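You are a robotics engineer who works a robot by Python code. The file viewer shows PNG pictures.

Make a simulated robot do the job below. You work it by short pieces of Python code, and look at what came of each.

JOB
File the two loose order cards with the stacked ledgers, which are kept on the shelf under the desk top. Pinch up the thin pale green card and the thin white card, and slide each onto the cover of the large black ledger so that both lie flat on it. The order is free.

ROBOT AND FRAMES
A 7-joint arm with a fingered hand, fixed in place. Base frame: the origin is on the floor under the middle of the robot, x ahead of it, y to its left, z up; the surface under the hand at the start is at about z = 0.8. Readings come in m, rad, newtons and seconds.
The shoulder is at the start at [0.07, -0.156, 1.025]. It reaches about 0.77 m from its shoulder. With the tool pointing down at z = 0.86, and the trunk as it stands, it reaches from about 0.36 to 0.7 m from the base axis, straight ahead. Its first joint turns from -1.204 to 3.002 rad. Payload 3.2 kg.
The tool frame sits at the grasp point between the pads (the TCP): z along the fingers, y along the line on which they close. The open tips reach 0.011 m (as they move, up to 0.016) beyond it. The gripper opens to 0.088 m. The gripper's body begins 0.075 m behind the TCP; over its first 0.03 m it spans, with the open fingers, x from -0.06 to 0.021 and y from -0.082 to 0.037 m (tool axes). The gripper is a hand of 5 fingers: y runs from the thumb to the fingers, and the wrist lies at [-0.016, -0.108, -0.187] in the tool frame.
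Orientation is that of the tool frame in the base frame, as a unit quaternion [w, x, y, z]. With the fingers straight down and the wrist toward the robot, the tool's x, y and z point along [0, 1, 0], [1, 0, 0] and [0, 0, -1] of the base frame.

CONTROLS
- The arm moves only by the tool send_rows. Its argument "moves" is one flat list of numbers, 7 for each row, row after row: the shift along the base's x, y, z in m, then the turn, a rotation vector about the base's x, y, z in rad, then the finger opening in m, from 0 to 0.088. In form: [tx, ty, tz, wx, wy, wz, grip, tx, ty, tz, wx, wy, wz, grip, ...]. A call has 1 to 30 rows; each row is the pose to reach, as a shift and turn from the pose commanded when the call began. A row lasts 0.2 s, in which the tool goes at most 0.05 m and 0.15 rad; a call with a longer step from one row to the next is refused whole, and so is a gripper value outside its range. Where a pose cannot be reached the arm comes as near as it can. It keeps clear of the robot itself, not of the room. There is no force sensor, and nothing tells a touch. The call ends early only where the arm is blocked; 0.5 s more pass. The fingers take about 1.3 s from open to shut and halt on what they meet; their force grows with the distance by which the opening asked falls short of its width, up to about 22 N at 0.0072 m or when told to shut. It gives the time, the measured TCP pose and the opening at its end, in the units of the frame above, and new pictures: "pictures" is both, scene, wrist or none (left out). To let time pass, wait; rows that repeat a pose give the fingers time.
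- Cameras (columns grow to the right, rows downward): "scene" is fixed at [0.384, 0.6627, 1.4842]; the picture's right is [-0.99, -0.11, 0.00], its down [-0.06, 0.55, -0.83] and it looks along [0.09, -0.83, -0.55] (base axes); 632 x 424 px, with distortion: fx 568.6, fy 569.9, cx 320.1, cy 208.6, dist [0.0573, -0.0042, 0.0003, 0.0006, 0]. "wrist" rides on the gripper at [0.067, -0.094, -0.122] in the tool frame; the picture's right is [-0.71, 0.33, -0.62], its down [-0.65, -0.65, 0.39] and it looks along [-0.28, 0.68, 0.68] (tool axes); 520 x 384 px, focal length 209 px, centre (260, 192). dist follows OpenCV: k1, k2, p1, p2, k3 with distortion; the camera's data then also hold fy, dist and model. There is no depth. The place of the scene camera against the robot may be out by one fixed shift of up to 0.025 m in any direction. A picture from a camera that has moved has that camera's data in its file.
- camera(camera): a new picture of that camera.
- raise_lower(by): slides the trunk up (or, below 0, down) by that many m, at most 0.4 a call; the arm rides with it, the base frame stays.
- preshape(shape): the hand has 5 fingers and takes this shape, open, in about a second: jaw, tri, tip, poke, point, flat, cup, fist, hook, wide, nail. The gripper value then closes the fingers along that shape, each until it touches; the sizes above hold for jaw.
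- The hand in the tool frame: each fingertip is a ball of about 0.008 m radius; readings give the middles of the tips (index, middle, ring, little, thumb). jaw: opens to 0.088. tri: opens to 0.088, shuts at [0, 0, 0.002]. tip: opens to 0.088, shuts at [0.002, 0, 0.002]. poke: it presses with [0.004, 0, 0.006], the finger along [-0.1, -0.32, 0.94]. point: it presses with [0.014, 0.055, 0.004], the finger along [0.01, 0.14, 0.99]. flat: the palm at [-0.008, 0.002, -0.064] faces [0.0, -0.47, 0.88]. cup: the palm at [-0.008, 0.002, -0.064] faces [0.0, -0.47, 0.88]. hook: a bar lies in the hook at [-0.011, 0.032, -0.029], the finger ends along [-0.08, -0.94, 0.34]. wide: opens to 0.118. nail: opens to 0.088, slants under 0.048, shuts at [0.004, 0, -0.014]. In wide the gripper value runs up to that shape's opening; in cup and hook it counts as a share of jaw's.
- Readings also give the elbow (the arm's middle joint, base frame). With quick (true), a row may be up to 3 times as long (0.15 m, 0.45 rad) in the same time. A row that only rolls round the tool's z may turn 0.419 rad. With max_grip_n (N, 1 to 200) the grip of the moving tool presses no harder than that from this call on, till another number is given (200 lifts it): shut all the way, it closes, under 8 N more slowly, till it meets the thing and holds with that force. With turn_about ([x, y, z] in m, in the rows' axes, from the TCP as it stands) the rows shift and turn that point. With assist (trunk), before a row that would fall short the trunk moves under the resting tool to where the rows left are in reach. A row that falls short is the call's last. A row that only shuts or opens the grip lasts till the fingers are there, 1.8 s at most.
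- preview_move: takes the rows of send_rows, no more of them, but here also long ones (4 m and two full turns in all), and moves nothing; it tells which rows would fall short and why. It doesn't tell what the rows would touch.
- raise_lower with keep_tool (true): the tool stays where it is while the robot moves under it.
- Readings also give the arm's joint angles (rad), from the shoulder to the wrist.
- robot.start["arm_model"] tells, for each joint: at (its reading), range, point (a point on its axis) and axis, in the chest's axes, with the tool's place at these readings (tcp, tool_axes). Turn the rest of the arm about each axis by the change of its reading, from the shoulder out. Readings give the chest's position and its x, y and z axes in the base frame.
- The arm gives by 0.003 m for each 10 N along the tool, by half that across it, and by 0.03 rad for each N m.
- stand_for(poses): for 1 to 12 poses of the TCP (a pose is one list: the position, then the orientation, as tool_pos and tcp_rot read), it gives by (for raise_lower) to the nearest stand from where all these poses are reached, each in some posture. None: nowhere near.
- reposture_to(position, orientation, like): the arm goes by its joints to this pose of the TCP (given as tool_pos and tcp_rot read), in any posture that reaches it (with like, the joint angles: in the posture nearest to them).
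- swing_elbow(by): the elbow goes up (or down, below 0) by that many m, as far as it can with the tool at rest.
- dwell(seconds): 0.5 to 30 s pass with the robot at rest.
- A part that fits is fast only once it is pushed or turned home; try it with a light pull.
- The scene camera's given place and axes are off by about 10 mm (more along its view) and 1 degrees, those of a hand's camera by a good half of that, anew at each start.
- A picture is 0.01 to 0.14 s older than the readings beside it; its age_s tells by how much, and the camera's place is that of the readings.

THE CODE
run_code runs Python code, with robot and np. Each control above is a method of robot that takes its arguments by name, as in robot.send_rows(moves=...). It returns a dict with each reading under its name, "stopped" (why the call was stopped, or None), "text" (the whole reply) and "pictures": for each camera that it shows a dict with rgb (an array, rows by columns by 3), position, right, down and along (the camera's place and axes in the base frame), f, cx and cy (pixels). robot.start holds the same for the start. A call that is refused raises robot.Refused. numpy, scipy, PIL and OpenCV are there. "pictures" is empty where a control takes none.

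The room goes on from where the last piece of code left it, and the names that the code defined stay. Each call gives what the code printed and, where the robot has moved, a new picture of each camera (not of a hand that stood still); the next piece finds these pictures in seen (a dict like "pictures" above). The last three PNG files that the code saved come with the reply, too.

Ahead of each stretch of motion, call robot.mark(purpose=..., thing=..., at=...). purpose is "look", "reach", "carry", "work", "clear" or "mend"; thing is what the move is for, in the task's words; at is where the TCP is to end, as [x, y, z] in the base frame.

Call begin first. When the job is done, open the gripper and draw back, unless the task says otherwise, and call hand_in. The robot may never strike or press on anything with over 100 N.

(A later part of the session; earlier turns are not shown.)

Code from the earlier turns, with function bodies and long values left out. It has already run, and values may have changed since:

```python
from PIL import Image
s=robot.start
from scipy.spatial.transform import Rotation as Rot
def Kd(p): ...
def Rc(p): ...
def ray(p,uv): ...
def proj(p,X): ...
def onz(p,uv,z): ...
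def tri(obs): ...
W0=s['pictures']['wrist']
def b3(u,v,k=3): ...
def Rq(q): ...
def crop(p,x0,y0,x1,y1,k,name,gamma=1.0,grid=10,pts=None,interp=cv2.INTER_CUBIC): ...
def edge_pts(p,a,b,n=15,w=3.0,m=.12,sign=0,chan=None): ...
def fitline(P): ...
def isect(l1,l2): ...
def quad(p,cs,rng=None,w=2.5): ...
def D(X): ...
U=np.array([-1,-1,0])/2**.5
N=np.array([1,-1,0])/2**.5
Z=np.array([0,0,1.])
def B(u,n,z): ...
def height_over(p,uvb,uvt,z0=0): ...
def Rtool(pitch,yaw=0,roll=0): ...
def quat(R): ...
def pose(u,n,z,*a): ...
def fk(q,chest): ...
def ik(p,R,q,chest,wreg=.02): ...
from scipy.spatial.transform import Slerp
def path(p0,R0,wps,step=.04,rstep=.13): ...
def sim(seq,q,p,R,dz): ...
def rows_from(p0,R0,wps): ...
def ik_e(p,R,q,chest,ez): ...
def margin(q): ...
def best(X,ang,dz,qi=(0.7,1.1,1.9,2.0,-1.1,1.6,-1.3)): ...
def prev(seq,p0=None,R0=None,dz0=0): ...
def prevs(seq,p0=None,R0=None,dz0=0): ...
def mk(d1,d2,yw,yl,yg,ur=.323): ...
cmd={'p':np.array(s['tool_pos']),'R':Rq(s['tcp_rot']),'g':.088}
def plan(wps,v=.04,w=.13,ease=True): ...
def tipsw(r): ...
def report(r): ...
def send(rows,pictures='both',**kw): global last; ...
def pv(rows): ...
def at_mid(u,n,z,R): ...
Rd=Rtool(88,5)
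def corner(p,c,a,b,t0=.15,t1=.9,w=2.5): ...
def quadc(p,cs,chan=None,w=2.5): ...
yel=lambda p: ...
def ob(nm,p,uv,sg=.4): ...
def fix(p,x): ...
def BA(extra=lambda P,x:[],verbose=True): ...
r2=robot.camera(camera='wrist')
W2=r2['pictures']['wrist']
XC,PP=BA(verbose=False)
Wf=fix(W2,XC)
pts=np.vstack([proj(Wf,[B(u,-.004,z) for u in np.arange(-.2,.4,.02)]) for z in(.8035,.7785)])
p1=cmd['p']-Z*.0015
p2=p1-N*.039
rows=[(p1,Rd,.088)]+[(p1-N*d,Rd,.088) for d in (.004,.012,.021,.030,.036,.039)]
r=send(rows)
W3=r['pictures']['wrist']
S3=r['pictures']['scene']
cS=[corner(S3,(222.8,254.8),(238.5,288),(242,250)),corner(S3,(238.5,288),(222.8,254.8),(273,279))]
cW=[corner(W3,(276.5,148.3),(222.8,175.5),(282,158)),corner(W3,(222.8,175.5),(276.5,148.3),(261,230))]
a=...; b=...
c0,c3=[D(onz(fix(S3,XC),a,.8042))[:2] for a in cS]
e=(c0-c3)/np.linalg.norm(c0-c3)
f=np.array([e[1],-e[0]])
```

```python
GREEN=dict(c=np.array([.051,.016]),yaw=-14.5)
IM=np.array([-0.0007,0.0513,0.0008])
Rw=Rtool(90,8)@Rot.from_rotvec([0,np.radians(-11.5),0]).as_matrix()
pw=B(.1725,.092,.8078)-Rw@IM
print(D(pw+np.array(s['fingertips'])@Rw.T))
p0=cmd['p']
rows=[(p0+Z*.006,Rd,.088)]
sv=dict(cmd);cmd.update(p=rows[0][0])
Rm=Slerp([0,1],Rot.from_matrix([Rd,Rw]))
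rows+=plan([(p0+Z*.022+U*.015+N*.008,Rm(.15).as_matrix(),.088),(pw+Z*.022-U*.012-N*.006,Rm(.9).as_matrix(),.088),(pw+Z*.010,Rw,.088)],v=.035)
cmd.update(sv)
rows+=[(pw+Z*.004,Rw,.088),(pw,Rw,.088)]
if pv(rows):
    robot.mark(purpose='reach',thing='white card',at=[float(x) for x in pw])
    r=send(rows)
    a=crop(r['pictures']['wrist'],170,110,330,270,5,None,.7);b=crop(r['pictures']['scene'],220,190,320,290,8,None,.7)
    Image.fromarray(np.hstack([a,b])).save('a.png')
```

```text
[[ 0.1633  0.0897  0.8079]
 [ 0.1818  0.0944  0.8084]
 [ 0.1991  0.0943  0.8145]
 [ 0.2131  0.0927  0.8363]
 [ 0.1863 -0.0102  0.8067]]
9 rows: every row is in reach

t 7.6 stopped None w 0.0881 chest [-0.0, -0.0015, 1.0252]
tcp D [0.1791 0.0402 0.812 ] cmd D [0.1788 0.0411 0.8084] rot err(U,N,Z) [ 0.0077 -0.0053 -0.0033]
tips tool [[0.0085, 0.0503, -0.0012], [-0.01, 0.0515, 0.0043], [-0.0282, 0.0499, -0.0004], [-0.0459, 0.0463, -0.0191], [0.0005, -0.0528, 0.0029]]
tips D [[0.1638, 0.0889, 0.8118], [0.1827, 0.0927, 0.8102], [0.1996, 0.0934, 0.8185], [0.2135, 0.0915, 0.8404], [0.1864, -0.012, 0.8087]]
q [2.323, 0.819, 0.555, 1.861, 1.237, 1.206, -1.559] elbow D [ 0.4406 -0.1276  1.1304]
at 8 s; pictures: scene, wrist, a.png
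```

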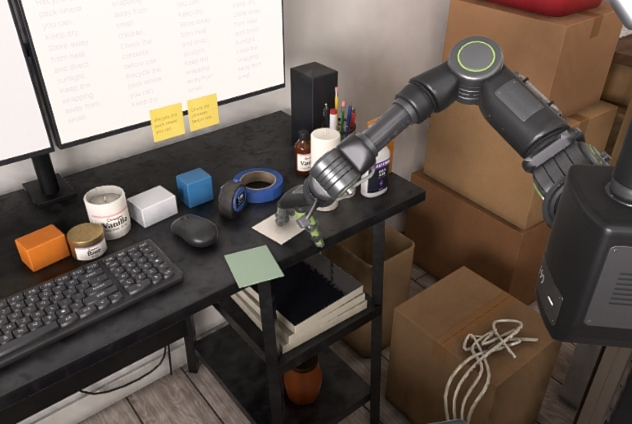

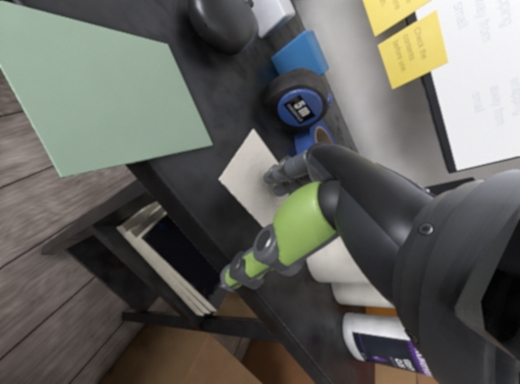

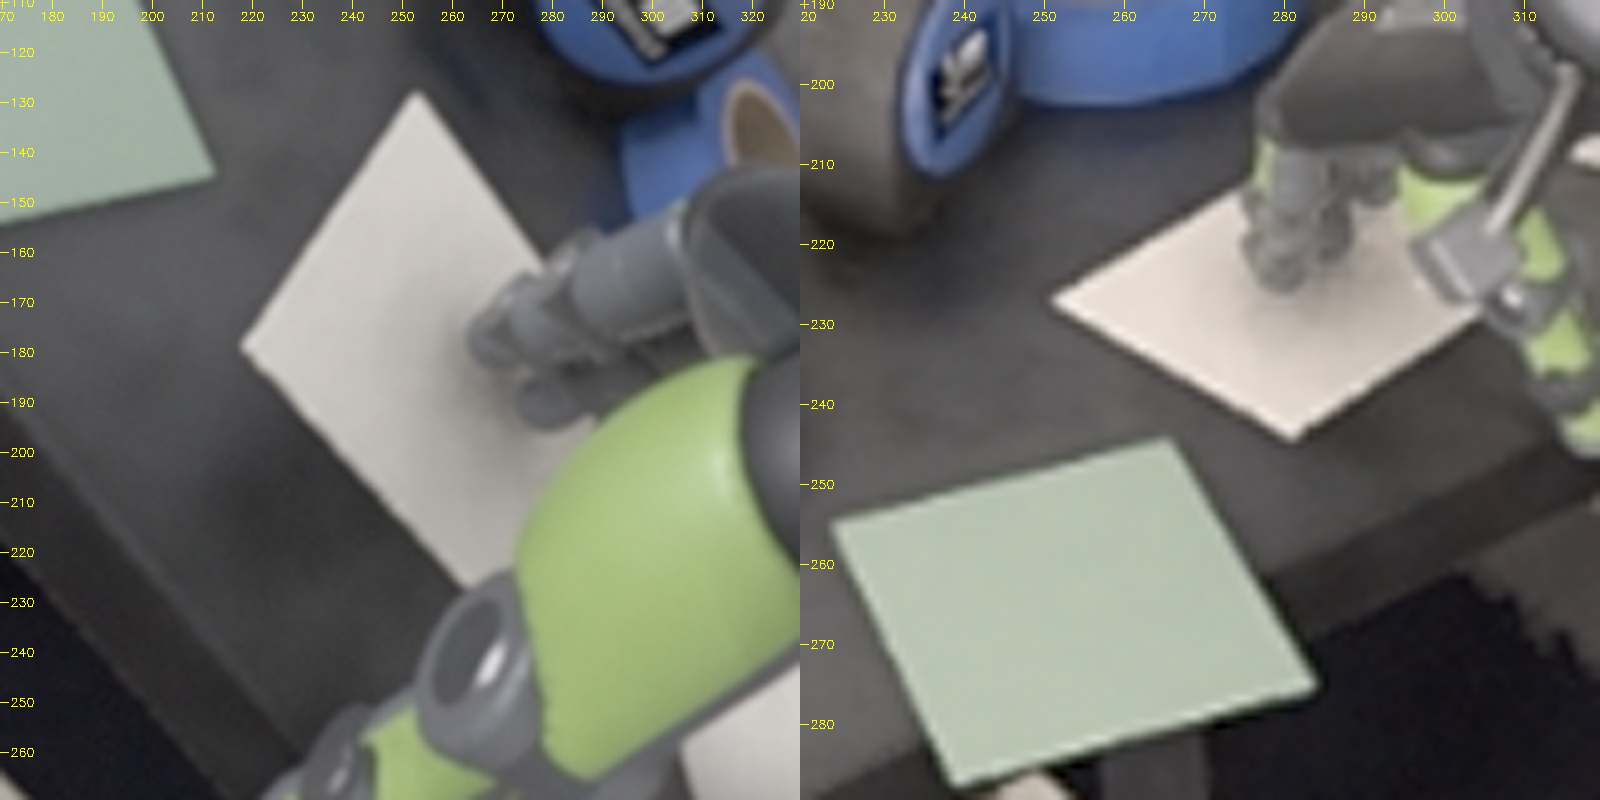

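```python
def tool_from_cam(Wp,ref=(W0,s)):
    Wr,rr=ref;Rt=Rq(rr['tcp_rot']);Rrel=Rt.T@Rc(Wr);prel=Rt.T@(np.array(Wr['position'])-np.array(rr['tool_pos']))
    Rt2=Rc(Wp)@Rrel.T;return np.array(Wp['position'])-Rt2@prel,Rt2
r4=r;W4=seen['wrist'];S4=seen['scene']
print(D(tool_from_cam(r['pictures']['wrist'])[0]),D(tool_from_cam(W4)[0]),D(cmd['p']))
g4=quadc(S4,[(223.3,254.5),(265.5,244),(284.5,275.5),(238.8,288.3)])
print(D([onz(fix(S4,XC),u,.8042) for u in g4]))
cw=[corner(W4,(168.5,44),(0,3),(212.5,145)),corner(W4,(212.5,145),(168.5,44),(62,176)),corner(W4,(62,176),(212.5,145),(2,68))]
for a,b in zip(g4[:3],cw): print(D(tri([(fix(S4,XC),a),(fix(W4,XC),b)])[0]),D(onz(fix(W4,XC),b,.8042)))
for nm,b in (('w0',corner(W4,(252.7,127.5),(217.5,178.7),(277,161))),('w3',corner(W4,(217.5,178.7),(252.7,127.5),(262,226)))): print(D(PP[nm]),D(onz(fix(W4,XC),b,.8042)))
```

```text
[0.1793 0.0389 0.8112] [0.1793 0.0389 0.8112] [0.1788 0.0411 0.8084]
[[ 0.0232  0.0765  0.8042]
 [ 0.1054  0.0542  0.8042]
 [ 0.0793 -0.0437  0.8042]
 [-0.0033 -0.0214  0.8042]]
[0.0236 0.0772 0.8033] [0.0242 0.0756 0.8042]
[0.1057 0.0543 0.8035] [0.1057 0.053  0.8042]
[ 0.0794 -0.0423  0.8037] [ 0.0789 -0.0418  0.8042]
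[0.1139 0.1209 0.8042] [0.1142 0.12   0.8042]
[0.1288 0.0359 0.8042] [0.1288 0.0356 0.8042]
at 8 s; pictures: none, as the robot has not moved
```

```python
p1=cmd['p']+Z*.0004
dirv=-N+U*.05
robot.mark(purpose='work',thing='white card',at=[float(x) for x in p1+dirv*.078])
r=send([(p1+dirv*d,Rw,.088) for d in (.004,.012,.022,.033,.043,.050)])
a=crop(seen['wrist'] if False else r['pictures']['wrist'],170,110,330,270,5,None,.7);b=crop(r['pictures']['scene'],240,195,340,295,8,None,.7)
Image.fromarray(np.hstack([a,b])).save('a.png')
```

```text
t 9.3 stopped None w 0.0881 chest [-0.0, -0.0014, 1.0252]
tcp D [ 0.1807 -0.011   0.8094] cmd D [ 0.1813 -0.0089  0.8088] rot err(U,N,Z) [ 0.0108 -0.0021 -0.003 ]
tips tool [[0.0085, 0.0503, -0.0012], [-0.0096, 0.0529, 0.0027], [-0.0282, 0.0499, -0.0004], [-0.0459, 0.0463, -0.0191], [0.0005, -0.0528, 0.0029]]
tips D [[0.1654, 0.0376, 0.8094], [0.1834, 0.0427, 0.8093], [0.2012, 0.0421, 0.816], [0.2152, 0.0401, 0.8379], [0.188, -0.0633, 0.8059]]
q [2.37, 0.81, 0.56, 2.039, 1.223, 1.283, -1.412] elbow D [ 0.4421 -0.1286  1.1397]
at 9 s; pictures: scene, wrist, a.png
```

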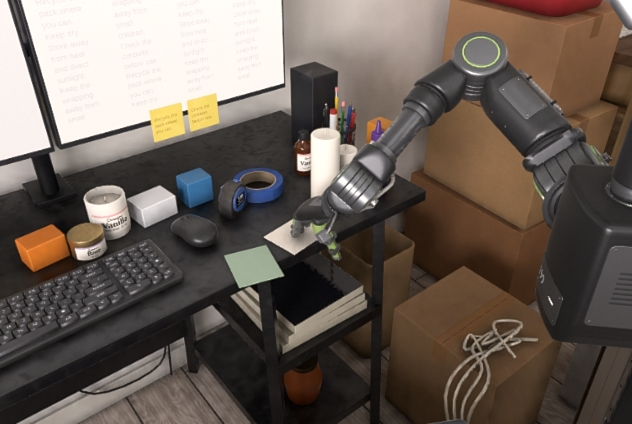

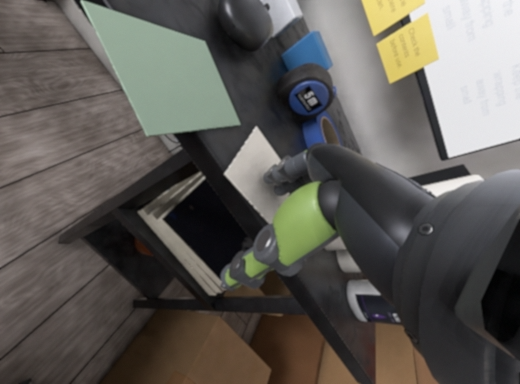

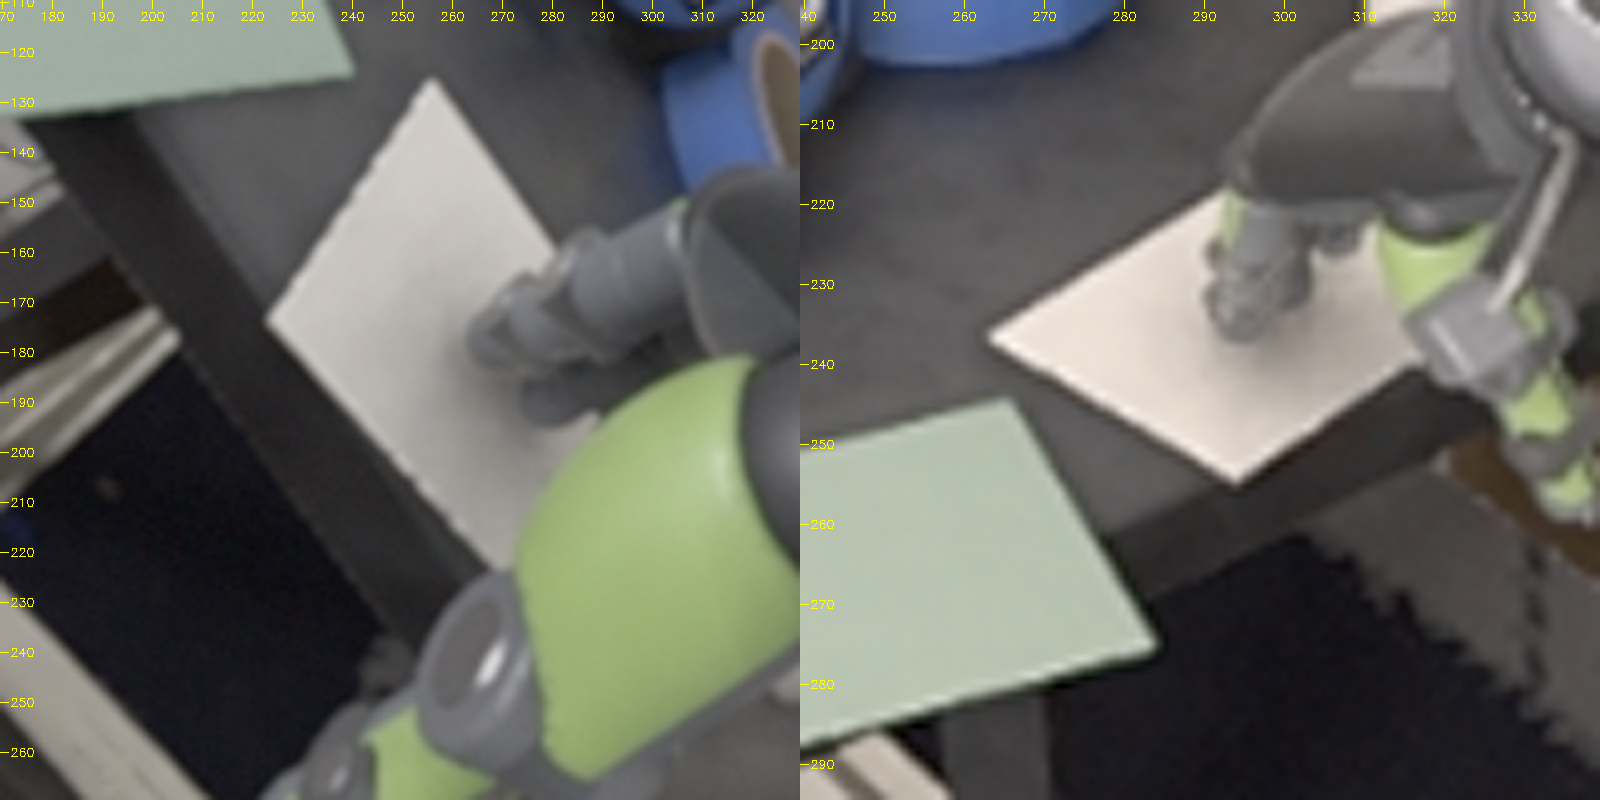

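```python
W5=r['pictures']['wrist'];S5=r['pictures']['scene']
cS=[corner(S5,(262.8,236.7),(294,255.3),(291,219)),corner(S5,(294,255.3),(262.8,236.7),(316,241))]
cW=[corner(W5,(256,124.7),(222.5,173.7),(279,158)),corner(W5,(222.5,173.7),(256,124.7),(268,222))]
for a,b in zip(cS,cW):
    print(D(tri([(fix(S5,XC),a),(fix(W5,XC),b)])[0]),D(onz(fix(S5,XC),a,.8038)),D(onz(fix(W5,XC),b,.8038)))
c0,c3=[D(onz(fix(S5,XC),a,.8038))[:2] for a in cS]
e=(c0-c3)/np.linalg.norm(c0-c3);f=np.array([e[1],-e[0]]);print(np.linalg.norm(c0-c3),np.degrees(np.arctan2(-e[0],e[1])),'centre',(c0+c3)/2+f*.0505,'near right',c3+f*.101)
```

```text
[0.1163 0.0813 0.8021] [0.1151 0.0794 0.8038] [0.1161 0.0782 0.8038]
[ 0.1312 -0.0049  0.802 ] [ 0.1301 -0.0058  0.8038] [ 0.1307 -0.0075  0.8038]
0.08652575753548139 9.986679474080562 centre [0.1723 0.0455] near right [0.2296 0.0117]
at 9 s; pictures: none, as the robot has not moved
```

```python
p0=cmd['p'].copy(); p1=p0+N*.021
robot.mark(purpose='work',thing='white card',at=[float(x) for x in p1-N*.040])
rows=[(p0+Z*.007+N*.001,Rw,.088),(p0+Z*.009+N*.012,Rw,.088),(p1+Z*.006,Rw,.088),(p1+Z*.001,Rw,.088),(p1,Rw,.088)]+[(p1-N*d,Rw,.088) for d in (.004,.012,.021,.030,.036,.039)]
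r=send(rows)
a=crop(r['pictures']['wrist'],170,110,330,270,5,None,.7);b=crop(r['pictures']['scene'],250,200,350,300,8,None,.7)
Image.fromarray(np.hstack([a,b])).save('a.png')
```

```text
t 12.0 stopped None w 0.0872 chest [-0.0, -0.0014, 1.0252]
tcp D [ 0.1799 -0.0266  0.8096] cmd D [ 0.1813 -0.0269  0.8088] rot err(U,N,Z) [ 0.006  -0.0047 -0.0053]
tips tool [[0.0085, 0.0503, -0.0012], [-0.0103, 0.051, 0.0036], [-0.0282, 0.0499, -0.0004], [-0.0459, 0.0463, -0.0191], [0.0005, -0.0528, 0.0029]]
tips D [[0.1647, 0.0221, 0.8093], [0.1838, 0.0254, 0.8085], [0.2005, 0.0265, 0.816], [0.2144, 0.0246, 0.8379], [0.1871, -0.0789, 0.8064]]
q [2.386, 0.798, 0.565, 2.089, 1.234, 1.306, -1.368] elbow D [ 0.438  -0.1324  1.142 ]
at 12 s; pictures: scene, wrist, a.png
```

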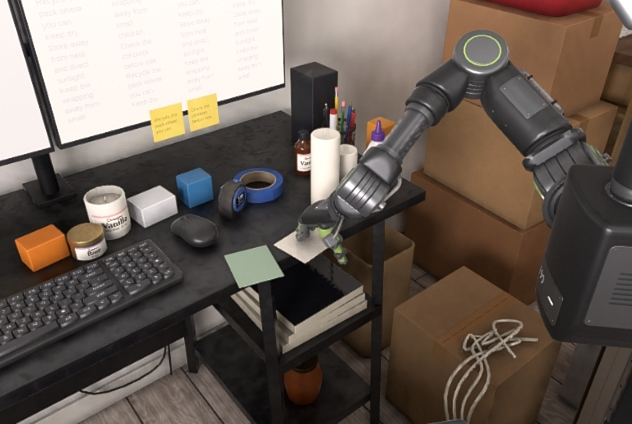

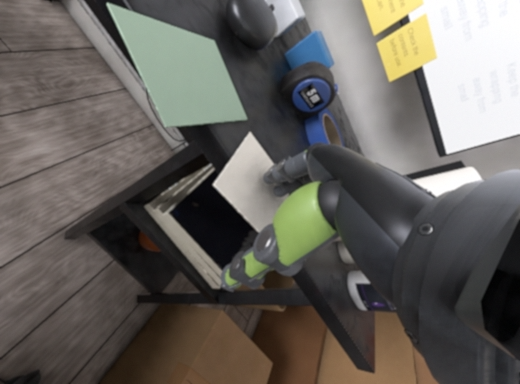

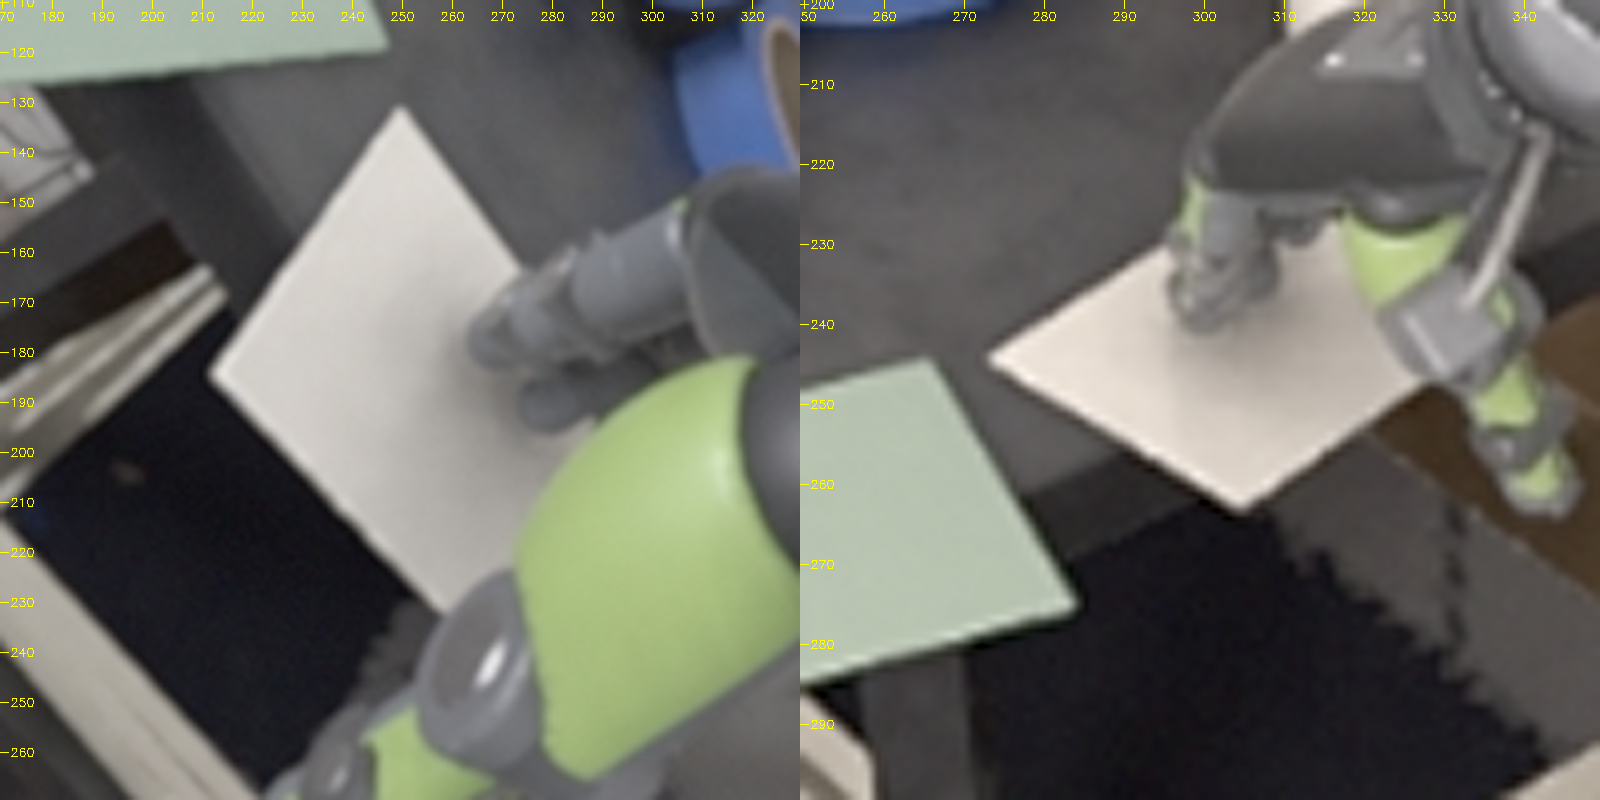

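```python
W6=r['pictures']['wrist'];S6=r['pictures']['scene']
cS=[corner(S6,(272.6,244.3),(304.7,263.8),(295,231.5)),corner(S6,(304.7,263.8),(272.6,244.3),(327,248))]
cW=[corner(W6,(249.7,130.3),(211,184.3),(273,163)),corner(W6,(211,184.3),(249.7,130.3),(257,231))]
for a,b in zip(cS,cW):
    print(D(tri([(fix(S6,XC),a),(fix(W6,XC),b)])[0]),D(onz(fix(S6,XC),a,.803)),D(onz(fix(W6,XC),b,.803)))
c0,c3=[D(onz(fix(S6,XC),a,.803))[:2] for a in cS]
e=(c0-c3)/np.linalg.norm(c0-c3);f=np.array([e[1],-e[0]]);print(np.linalg.norm(c0-c3),np.degrees(np.arctan2(-e[0],e[1])),'centre',(c0+c3)/2+f*.0505,'near right',c3+f*.101)
L=[PP[k] for k in('lFL','lFR','bFL','bFR')]
a=crop(W6,130,170,250,300,6,None,.5,pts=proj(fix(W6,XC),L));b=crop(W5,125,175,245,305,6,None,.5,pts=proj(fix(W5,XC),L))
Image.fromarray(np.hstack([a,b])).save('a.png')
crop(W4,105,195,235,330,7,'b.png',.5,pts=proj(fix(W4,XC),L))
```

```text
[0.1178 0.0485 0.803 ] [0.1168 0.047  0.803 ] [0.1183 0.0505 0.803 ]
[ 0.1335 -0.0345  0.7998] [ 0.131  -0.0385  0.803 ] [ 0.1328 -0.0364  0.803 ]
0.08664138227930612 9.395639046664321 centre [0.1737 0.0125] near right [ 0.2306 -0.022 ]
at 12 s; pictures: a.png, b.png
```

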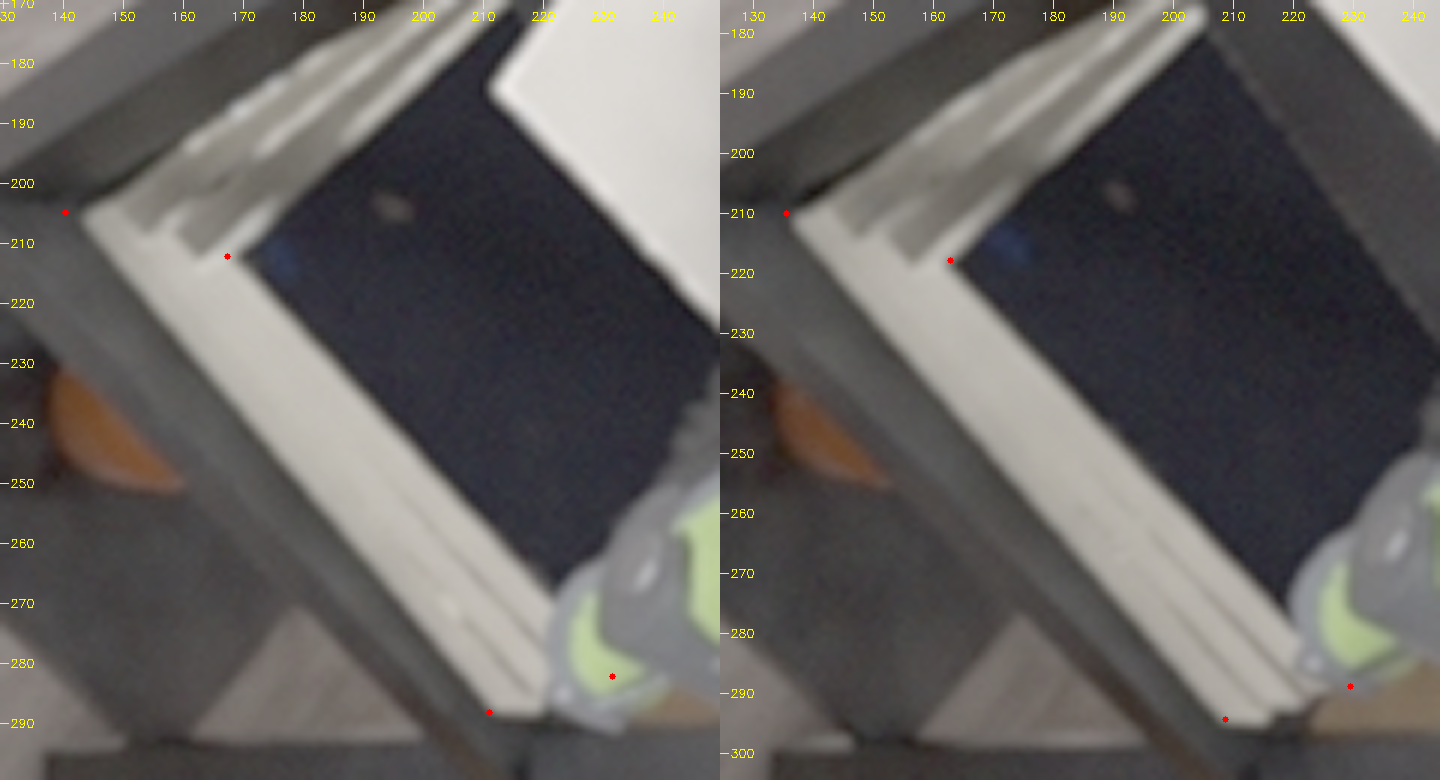

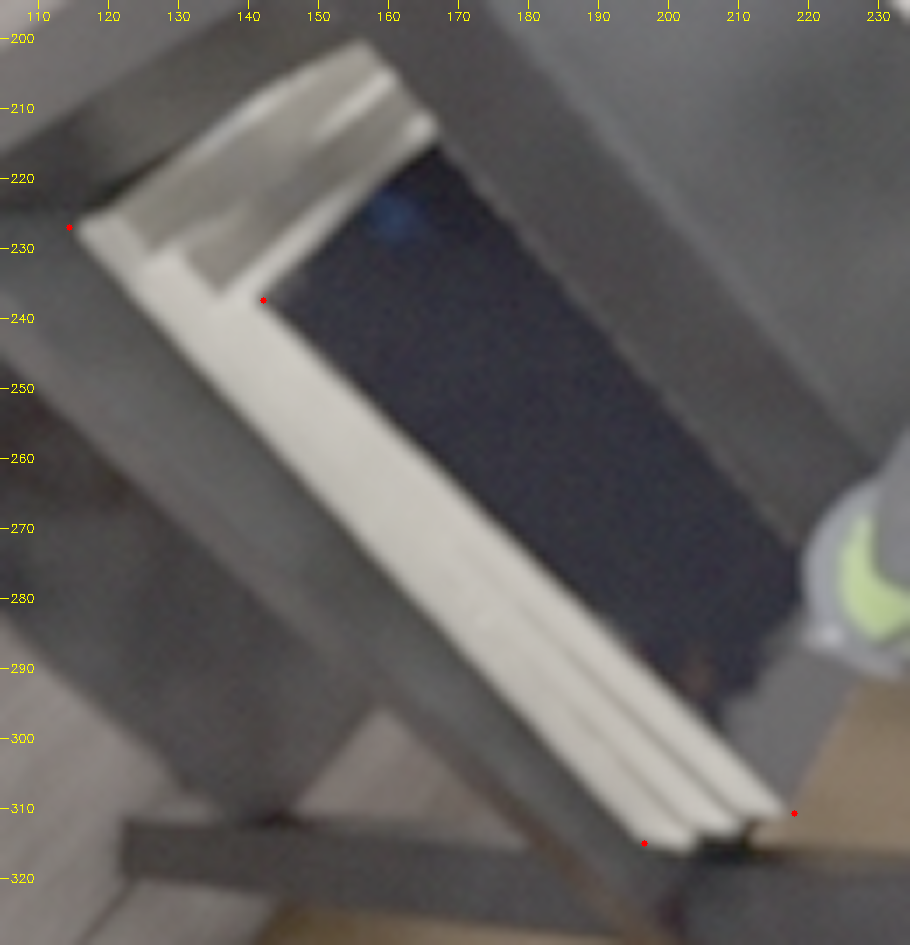

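```python
for p_,uv in ((W4,(141.7,237.6)),(W5,(163.2,218.4)),(W6,(169.3,212.4))): ob('lFL',p_,uv,1.)
ob('lFR',W4,(217.3,310.7),1.)
Rp=Rtool(12,10); pp=B(.168,-.0195,.8035)
p0=cmd['p'].copy()
rows=[(p0+Z*.007,Rw,.088)]
sv=dict(cmd);cmd.update(p=rows[0][0])
rows+=plan([(B(.175,-.025,.820),Rtool(78,6)@Rot.from_rotvec([0,np.radians(-9),0]).as_matrix(),.088),(B(.165,-.022,.810),Rtool(45,5),.088),(pp,Rp,.088)],w=.14)
cmd.update(sv)
for p,R,g in rows[::2]: print(D(p+np.array(s['fingertips'])[[1,4]]@R.T).round(3).tolist())
pv(rows)
full=[('p',0,tuple(D(p)),None) for p,R,g in rows]
ext=[(p,R,g) for p,R,g in rows[::2]]+[(pp,Rp,.05)]+[(B(*X)-Z*dz,Rtool(*a),.05) for X,dz,a in [((.168,-.03,.82),0,(12,10)),((.17,-.095,.82),0,(15,8)),((.22,-.09,.79),0,(15,3)),((.233,-.03,.57),-.22,(12,1)),((.233,.04,.54),-.22,(12,1)),((.23,.02,.53),-.22,(52,1)),((.23,.075,.52),-.22,(52,1))]]
pv(ext)
```

```text
[[0.184, 0.026, 0.816], [0.189, -0.078, 0.814]]
[[0.18, 0.027, 0.831], [0.18, -0.075, 0.807]]
[[0.175, 0.024, 0.839], [0.175, -0.068, 0.789]]
[[0.172, 0.018, 0.845], [0.169, -0.058, 0.774]]
[[0.173, 0.009, 0.851], [0.169, -0.046, 0.762]]
[[0.175, -0.003, 0.854], [0.169, -0.031, 0.754]]
12 rows: every row is in reach

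14 rows: would fall short: row 9, 10, 11 (row 9: the arm would meet the robot's body; short by 0.048 m and 0.052 rad; another posture of the arm reaches the last pose; with assist the robot looks for a place from which the rows are in reach)
at 12 s; pictures: scene, wrist
```

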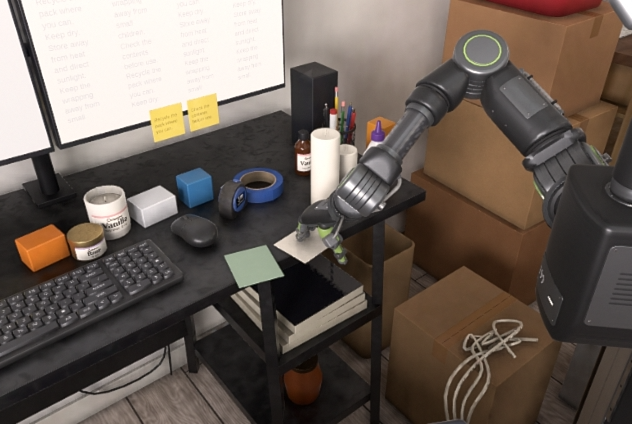

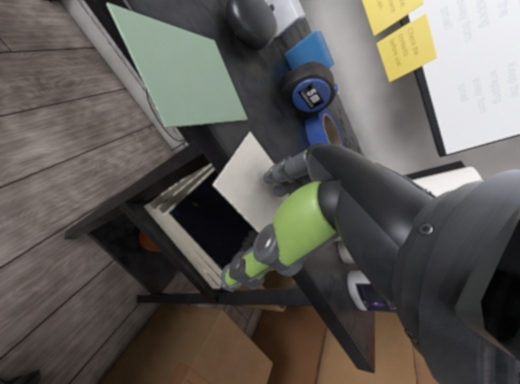

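```python
def fam(X,R,dz,qi,des=(.11,.08,.04,0,-.04,-.08,-.12,-.16,-.2)):
    ch=np.array([0.0005,-.002,1.0245+dz]);q=np.array(qi)
    for de in des:
        q,e,pts=ik_e(B(*X),R,q,ch,ch[2]+de)
        print(f'   e {e:.4f} m {margin(q):.2f}',q.round(2),'elbow',D(pts[3]).round(2))
print('now');fam(D(cmd['p']),Rw,0,r['joint angles'])
print('p45');fam((.165,-.022,.81),Rtool(45,5),0,(2.4,.8,.5,2.3,.3,1.3,-1))
for dz in (0,-.1):
    print('pinch',dz);fam((.168,-.0195,.8035),Rtool(12,10),dz,(0.33,1.1,2.15,2.23,-1.17,1.62,-1.42),des=(-.2,-.16,-.12,-.08,-.04))
    print('back',dz);fam((.17,-.09,.82),Rtool(15,10),dz,(0.33,1.1,2.15,2.23,-1.17,1.62,-1.42),des=(-.2,-.16,-.12,-.08,-.04))
for dz in (-.22,-.28):
    print('in',dz);fam((.233,.04,.54),Rtool(12,1),dz,(0.33,1.1,2.15,2.23,-1.17,1.62,-1.42),des=(-.2,-.16,-.12,-.08))
    print('pre',dz);fam((.233,-.03,.57),Rtool(12,1),dz,(0.33,1.1,2.15,2.23,-1.17,1.62,-1.42),des=(-.2,-.16,-.12,-.08))
```

```text
now
   e 0.0000 m 0.42 [ 2.36  0.84  0.6   2.09  1.21  1.32 -1.39] elbow [ 0.44 -0.13  1.13]
   e 0.0000 m 0.42 [ 2.21  0.95  0.77  2.09  1.12  1.44 -1.44] elbow [ 0.46 -0.12  1.1 ]
   e 0.0000 m 0.42 [ 1.94  1.06  1.07  2.09  1.01  1.57 -1.51] elbow [ 0.47 -0.11  1.06]
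   e 0.0000 m 0.32 [ 1.59  1.12  1.45  2.09  0.89  1.69 -1.59] elbow [ 0.48 -0.11  1.02]
   e 0.0000 m 0.22 [ 1.21  1.1   1.86  2.09  0.76  1.79 -1.69] elbow [ 0.48 -0.11  0.98]
   e 0.0000 m 0.12 [ 0.89  1.02  2.21  2.09  0.61  1.89 -1.81] elbow [ 0.47 -0.12  0.94]
   e 0.0000 m 0.04 [ 0.66  0.89  2.48  2.09  0.44  1.96 -1.96] elbow [ 0.47 -0.14  0.9 ]
   e 0.0000 m 0.00 [ 0.58  0.82  2.57  2.09  0.35  1.99 -2.03] elbow [ 0.46 -0.15  0.89]
   e 0.0001 m 0.00 [ 0.58  0.82  2.57  2.09  0.35  1.99 -2.03] elbow [ 0.46 -0.15  0.89]
p45
   e 0.0000 m 0.27 [ 2.15  0.32  0.37  2.22  0.64  1.74 -0.37] elbow [ 0.32 -0.15  1.13]
   e 0.0000 m 0.17 [ 2.05  0.53  0.49  2.22  0.47  1.84 -0.54] elbow [ 0.36 -0.12  1.1 ]
   e 0.0000 m 0.09 [ 1.88  0.73  0.66  2.22  0.26  1.91 -0.75] elbow [ 0.39 -0.11  1.06]
   e 0.0000 m 0.07 [ 1.67  0.89  0.88  2.22  0.06  1.94 -0.94] elbow [ 0.43 -0.1   1.02]
   e 0.0000 m 0.07 [ 1.38  0.99  1.18  2.22 -0.13  1.94 -1.12] elbow [ 0.45 -0.11  0.98]
   e 0.0000 m 0.11 [ 1.01  1.03  1.55  2.22 -0.31  1.9  -1.29] elbow [ 0.47 -0.12  0.94]
   e 0.0000 m 0.17 [ 0.63  1.    1.94  2.22 -0.48  1.83 -1.46] elbow [ 0.49 -0.14  0.9 ]
   e 0.0000 m 0.28 [ 0.31  0.88  2.27  2.22 -0.65  1.73 -1.62] elbow [ 0.5  -0.18  0.86]
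   e 0.0000 m 0.03 [ 0.06  0.69  2.53  2.22 -0.83  1.58 -1.78] elbow [ 0.5  -0.22  0.82]
pinch 0
   e 0.0000 m 0.20 [ 0.01  0.71  2.37  1.86 -1.52  1.51 -1.31] elbow [ 0.51 -0.23  0.82]
   e 0.0000 m 0.24 [ 0.39  0.88  1.91  1.86 -1.27  1.77 -1.26] elbow [ 0.49 -0.17  0.86]
   e 0.0000 m 0.03 [ 0.83  0.91  1.4   1.86 -1.02  1.98 -1.16] elbow [ 0.46 -0.14  0.9 ]
   e 0.0000 m 0.00 [ 0.89  0.9   1.34  1.86 -0.98  2.01 -1.14] elbow [ 0.45 -0.13  0.91]
   e 0.0001 m 0.00 [ 0.89  0.9   1.34  1.86 -0.98  2.01 -1.14] elbow [ 0.45 -0.13  0.91]
back 0
   e 0.0000 m 0.34 [ 0.01  0.73  2.2   2.07 -1.53  1.67 -1.49] elbow [ 0.51 -0.23  0.82]
   e 0.0000 m 0.04 [ 0.47  0.86  1.71  2.07 -1.28  1.96 -1.44] elbow [ 0.48 -0.17  0.86]
   e 0.0000 m 0.00 [ 0.56  0.87  1.63  2.07 -1.24  2.01 -1.42] elbow [ 0.47 -0.16  0.87]
   e 0.0001 m 0.00 [ 0.56  0.87  1.63  2.07 -1.24  2.01 -1.42] elbow [ 0.47 -0.16  0.87]
   e 0.0001 m 0.00 [ 0.56  0.87  1.63  2.07 -1.24  2.01 -1.42] elbow [ 0.47 -0.16  0.87]
pinch -0.1
   e 0.0000 m 0.00 [-0.04  0.75  2.57  2.19 -1.41  1.4  -1.59] elbow [ 0.52 -0.23  0.73]
   e 0.0000 m 0.22 [ 0.17  0.92  2.34  2.19 -1.28  1.57 -1.55] elbow [ 0.52 -0.19  0.76]
   e 0.0000 m 0.25 [ 0.52  1.05  1.96  2.19 -1.12  1.76 -1.48] elbow [ 0.51 -0.15  0.8 ]
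   e 0.0000 m 0.09 [ 0.97  1.09  1.5   2.19 -0.96  1.92 -1.38] elbow [ 0.49 -0.12  0.84]
   e 0.0000 m 0.00 [ 1.24  1.06  1.21  2.19 -0.85  2.01 -1.3 ] elbow [ 0.47 -0.11  0.87]
back -0.1
   e 0.0000 m 0.14 [-0.04  0.72  2.39  2.37 -1.47  1.54 -1.79] elbow [ 0.52 -0.24  0.72]
   e 0.0000 m 0.14 [ 0.3   0.9   2.08  2.37 -1.3   1.79 -1.74] elbow [ 0.5  -0.18  0.76]
   e 0.0000 m 0.02 [ 0.7   0.98  1.72  2.37 -1.14  1.99 -1.67] elbow [ 0.48 -0.14  0.8 ]
   e 0.0000 m 0.00 [ 0.74  0.99  1.67  2.37 -1.12  2.01 -1.66] elbow [ 0.48 -0.14  0.81]
   e 0.0001 m 0.00 [ 0.74  0.99  1.67  2.37 -1.12  2.01 -1.66] elbow [ 0.48 -0.14  0.81]
in -0.22
   e 0.0000 m 0.07 [-0.04  0.71  2.5   1.65 -1.5   1.53 -1.14] elbow [ 0.52 -0.24  0.6 ]
   e 0.0000 m 0.21 [ 0.32  0.91  1.99  1.65 -1.19  1.79 -1.08] elbow [ 0.5  -0.18  0.64]
   e 0.0000 m 0.00 [ 0.8   0.94  1.38  1.65 -0.88  2.   -0.95] elbow [ 0.47 -0.14  0.68]
   e 0.0000 m 0.00 [ 0.81  0.94  1.36  1.65 -0.87  2.01 -0.95] elbow [ 0.47 -0.14  0.69]
pre -0.22
   e 0.0000 m 0.08 [-0.19  0.71  2.48  1.92 -1.59  1.63 -1.32] elbow [ 0.54 -0.26  0.6 ]
   e 0.0000 m 0.07 [ 0.24  0.94  1.97  1.92 -1.3   1.93 -1.28] elbow [ 0.52 -0.19  0.64]
   e 0.0000 m 0.00 [ 0.39  0.96  1.8   1.92 -1.22  2.01 -1.25] elbow [ 0.51 -0.17  0.66]
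   e 0.0001 m 0.00 [ 0.39  0.96  1.8   1.92 -1.22  2.01 -1.25] elbow [ 0.51 -0.17  0.66]
in -0.28
   e 0.0000 m 0.00 [-0.08  0.82  2.57  1.89 -1.4   1.52 -1.3 ] elbow [ 0.54 -0.22  0.56]
   e 0.0000 m 0.19 [ 0.07  0.94  2.37  1.89 -1.29  1.64 -1.27] elbow [ 0.53 -0.2   0.58]
   e 0.0000 m 0.16 [ 0.49  1.08  1.87  1.89 -1.07  1.85 -1.18] elbow [ 0.52 -0.15  0.62]
   e 0.0000 m 0.00 [ 0.98  1.08  1.3   1.89 -0.85  2.01 -1.07] elbow [ 0.49 -0.13  0.66]
pre -0.28
   e 0.0000 m 0.00 [-0.22  0.79  2.57  2.14 -1.52  1.6  -1.47] elbow [ 0.55 -0.25  0.56]
   e 0.0000 m 0.23 [-0.    0.95  2.32  2.14 -1.38  1.78 -1.45] elbow [ 0.54 -0.2   0.58]
   e 0.0000 m 0.00 [ 0.46  1.09  1.82  2.14 -1.18  2.01 -1.38] elbow [ 0.52 -0.16  0.62]
   e 0.0000 m 0.00 [ 0.47  1.09  1.81  2.14 -1.18  2.01 -1.38] elbow [ 0.52 -0.16  0.62]
at 12 s; pictures: none, as the robot has not moved
```

```python
fam((.17,-.028,.812),Rtool(52,10),0,(2.4,.8,.5,2.3,.3,1.3,-1))
p0=cmd['p'].copy()
rows=[(p0+Z*.007,Rw,.088)]
sv=dict(cmd);cmd.update(p=rows[0][0])
pm=B(.17,-.028,.812)
rows+=plan([(B(.176,-.027,.820),Rtool(78,8)@Rot.from_rotvec([0,np.radians(-8),0]).as_matrix(),.088),(pm,Rtool(52,10),.088)],w=.14)
cmd.update(sv)
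if pv(rows):
    robot.mark(purpose='reach',thing='white card',at=[float(x) for x in pp])
    r=send(rows)
    a=crop(r['pictures']['wrist'],130,90,330,290,4,None,.7);b=crop(r['pictures']['scene'],250,200,350,300,8,None,.7)
    Image.fromarray(np.hstack([a,b])).save('a.png')
```

```text
e 0.0000 m 0.18 [ 2.22  0.58  0.39  2.33  0.47  1.65 -0.57] elbow [ 0.38 -0.13  1.13]
   e 0.0000 m 0.18 [ 2.12  0.75  0.49  2.33  0.35  1.71 -0.71] elbow [ 0.41 -0.11  1.1 ]
   e 0.0000 m 0.18 [ 1.95  0.93  0.67  2.33  0.19  1.76 -0.89] elbow [ 0.44 -0.11  1.06]
   e 0.0000 m 0.18 [ 1.68  1.07  0.94  2.33  0.05  1.78 -1.06] elbow [ 0.47 -0.11  1.02]
   e 0.0000 m 0.18 [ 1.3   1.15  1.33  2.33 -0.09  1.78 -1.23] elbow [ 0.49 -0.11  0.98]
   e 0.0000 m 0.18 [ 0.83  1.15  1.8   2.33 -0.23  1.75 -1.39] elbow [ 0.51 -0.13  0.94]
   e 0.0000 m 0.18 [ 0.43  1.07  2.21  2.33 -0.37  1.7  -1.55] elbow [ 0.52 -0.15  0.9 ]
   e 0.0000 m 0.07 [ 0.14  0.91  2.49  2.33 -0.51  1.62 -1.72] elbow [ 0.52 -0.19  0.86]
   e 0.0000 m 0.00 [ 0.07  0.84  2.57  2.33 -0.56  1.58 -1.78] elbow [ 0.52 -0.2   0.85]
7 rows: every row is in reach

t 13.7 stopped None w 0.0877 chest [0.0004, -0.0013, 1.0253]
tcp D [ 0.1702 -0.0293  0.8132] cmd D [ 0.17  -0.028  0.812] rot err(U,N,Z) [ 0.0011 -0.0012 -0.0066]
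tips tool [[0.0085, 0.0503, -0.0012], [-0.009, 0.0507, 0.0028], [-0.0282, 0.0499, -0.0004], [-0.0459, 0.0463, -0.0191], [0.0005, -0.0528, 0.0029]]
tips D [[0.1553, 0.0075, 0.8451], [0.1721, 0.0132, 0.8423], [0.1914, 0.0139, 0.8443], [0.2113, 0.0027, 0.8568], [0.1764, -0.0687, 0.7784]]
q [2.211, 0.595, 0.407, 2.334, 0.464, 1.669, -0.585] elbow D [ 0.3846 -0.1283  1.1314]
at 14 s; pictures: scene, wrist, a.png
```

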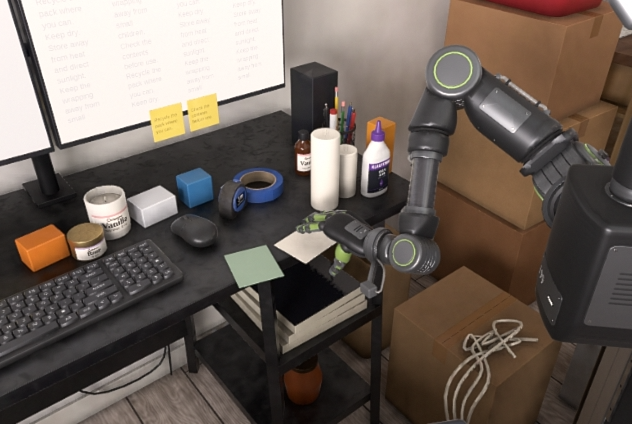

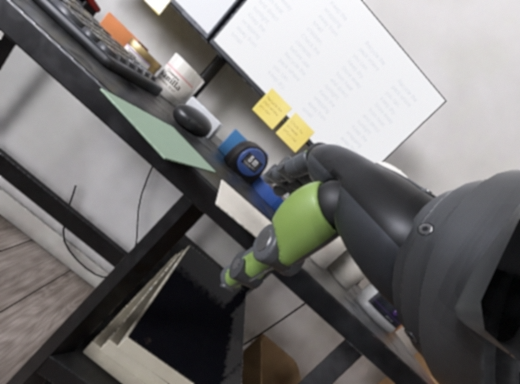

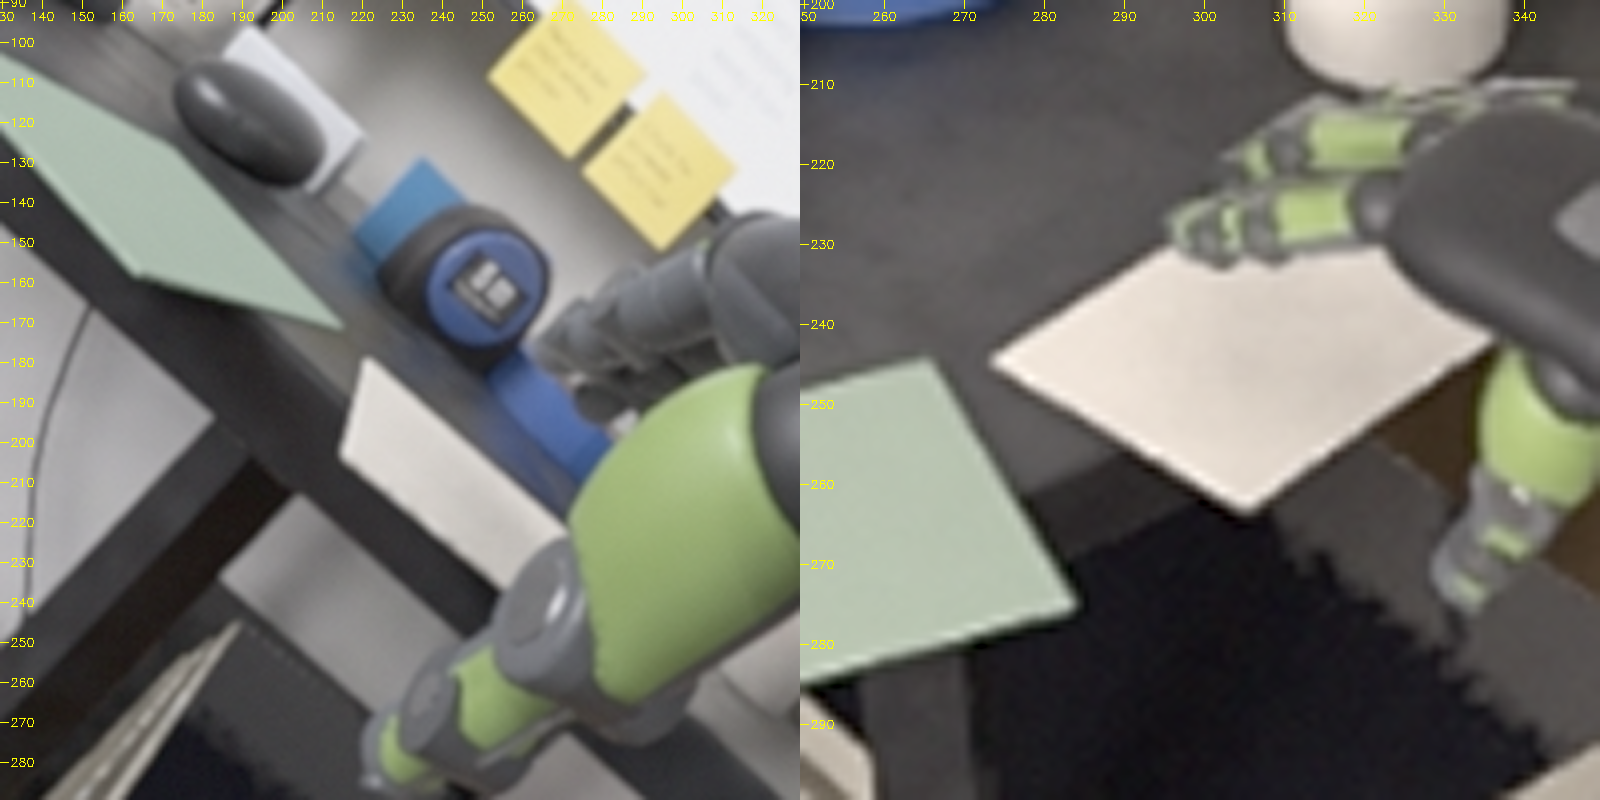

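```python
W7=r['pictures']['wrist'];S7=r['pictures']['scene']
r=robot.swing_elbow(by=-.24);last=r;report(r);print(r['text'])
ext=[(pp,Rp,.05)]+[(B(*X)-Z*dz,Rtool(*a),.05) for X,dz,a in [((.168,-.03,.82),0,(12,10)),((.17,-.095,.82),0,(15,8)),((.233,-.09,.82),0,(15,3)),((.233,-.03,.57),-.25,(12,1)),((.233,.04,.54),-.25,(12,1)),((.23,.02,.53),-.25,(52,1)),((.23,.075,.52),-.25,(52,1))]]
pv(ext)
crop(W7,60,225,280,384,6,'a.png',.5,pts=proj(fix(W7,XC),[PP[k] for k in('lFL','lFR','bFL','bFR')]))
```

```text
t 16.3 stopped None w 0.0877 chest [0.0009, -0.0018, 0.9969]
tcp D [ 0.1697 -0.0296  0.8127] cmd D [ 0.17  -0.028  0.812] rot err(U,N,Z) [ 0.0028 -0.0044 -0.005 ]
tips tool [[0.0085, 0.0503, -0.0012], [-0.009, 0.0507, 0.0028], [-0.0282, 0.0499, -0.0004], [-0.0459, 0.0463, -0.0191], [0.0005, -0.0528, 0.0029]]
tips D [[0.1546, 0.0073, 0.8446], [0.1714, 0.013, 0.8418], [0.1908, 0.0136, 0.844], [0.2106, 0.0024, 0.8565], [0.1761, -0.0688, 0.7778]]
q [1.77, 1.089, 0.963, 2.384, 0.122, 1.799, -1.124] elbow D [ 0.4724 -0.1066  1.0087]
clock: 16.3
tool_pos: [0.4761, -0.2053, 0.8127]
tcp_rot: [0.291, 0.839, 0.435, 0.148]
gripper_width: 0.0877
shape: jaw
fingertips: [[0.0085, 0.0503, -0.0012], [-0.009, 0.0507, 0.0028], [-0.0282, 0.0499, -0.0004], [-0.0459, 0.0463, -0.0191], [0.0005, -0.0528, 0.0029]]
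joint angles: [1.77, 1.089, 0.963, 2.384, 0.122, 1.799, -1.124]
elbow: [0.2076, -0.3649, 1.0087]
trunk travel left (down, up): [-0.65, 0.19]
chest position: [0.0009, -0.0018, 0.9969]
chest axes: [[1.0, 0.0, -0.0005], [0.0, 1.0, 0.0013], [0.0005, -0.0013, 1.0]]
8 rows: every row is in reach
at 16 s; pictures: scene, wrist, a.png
```

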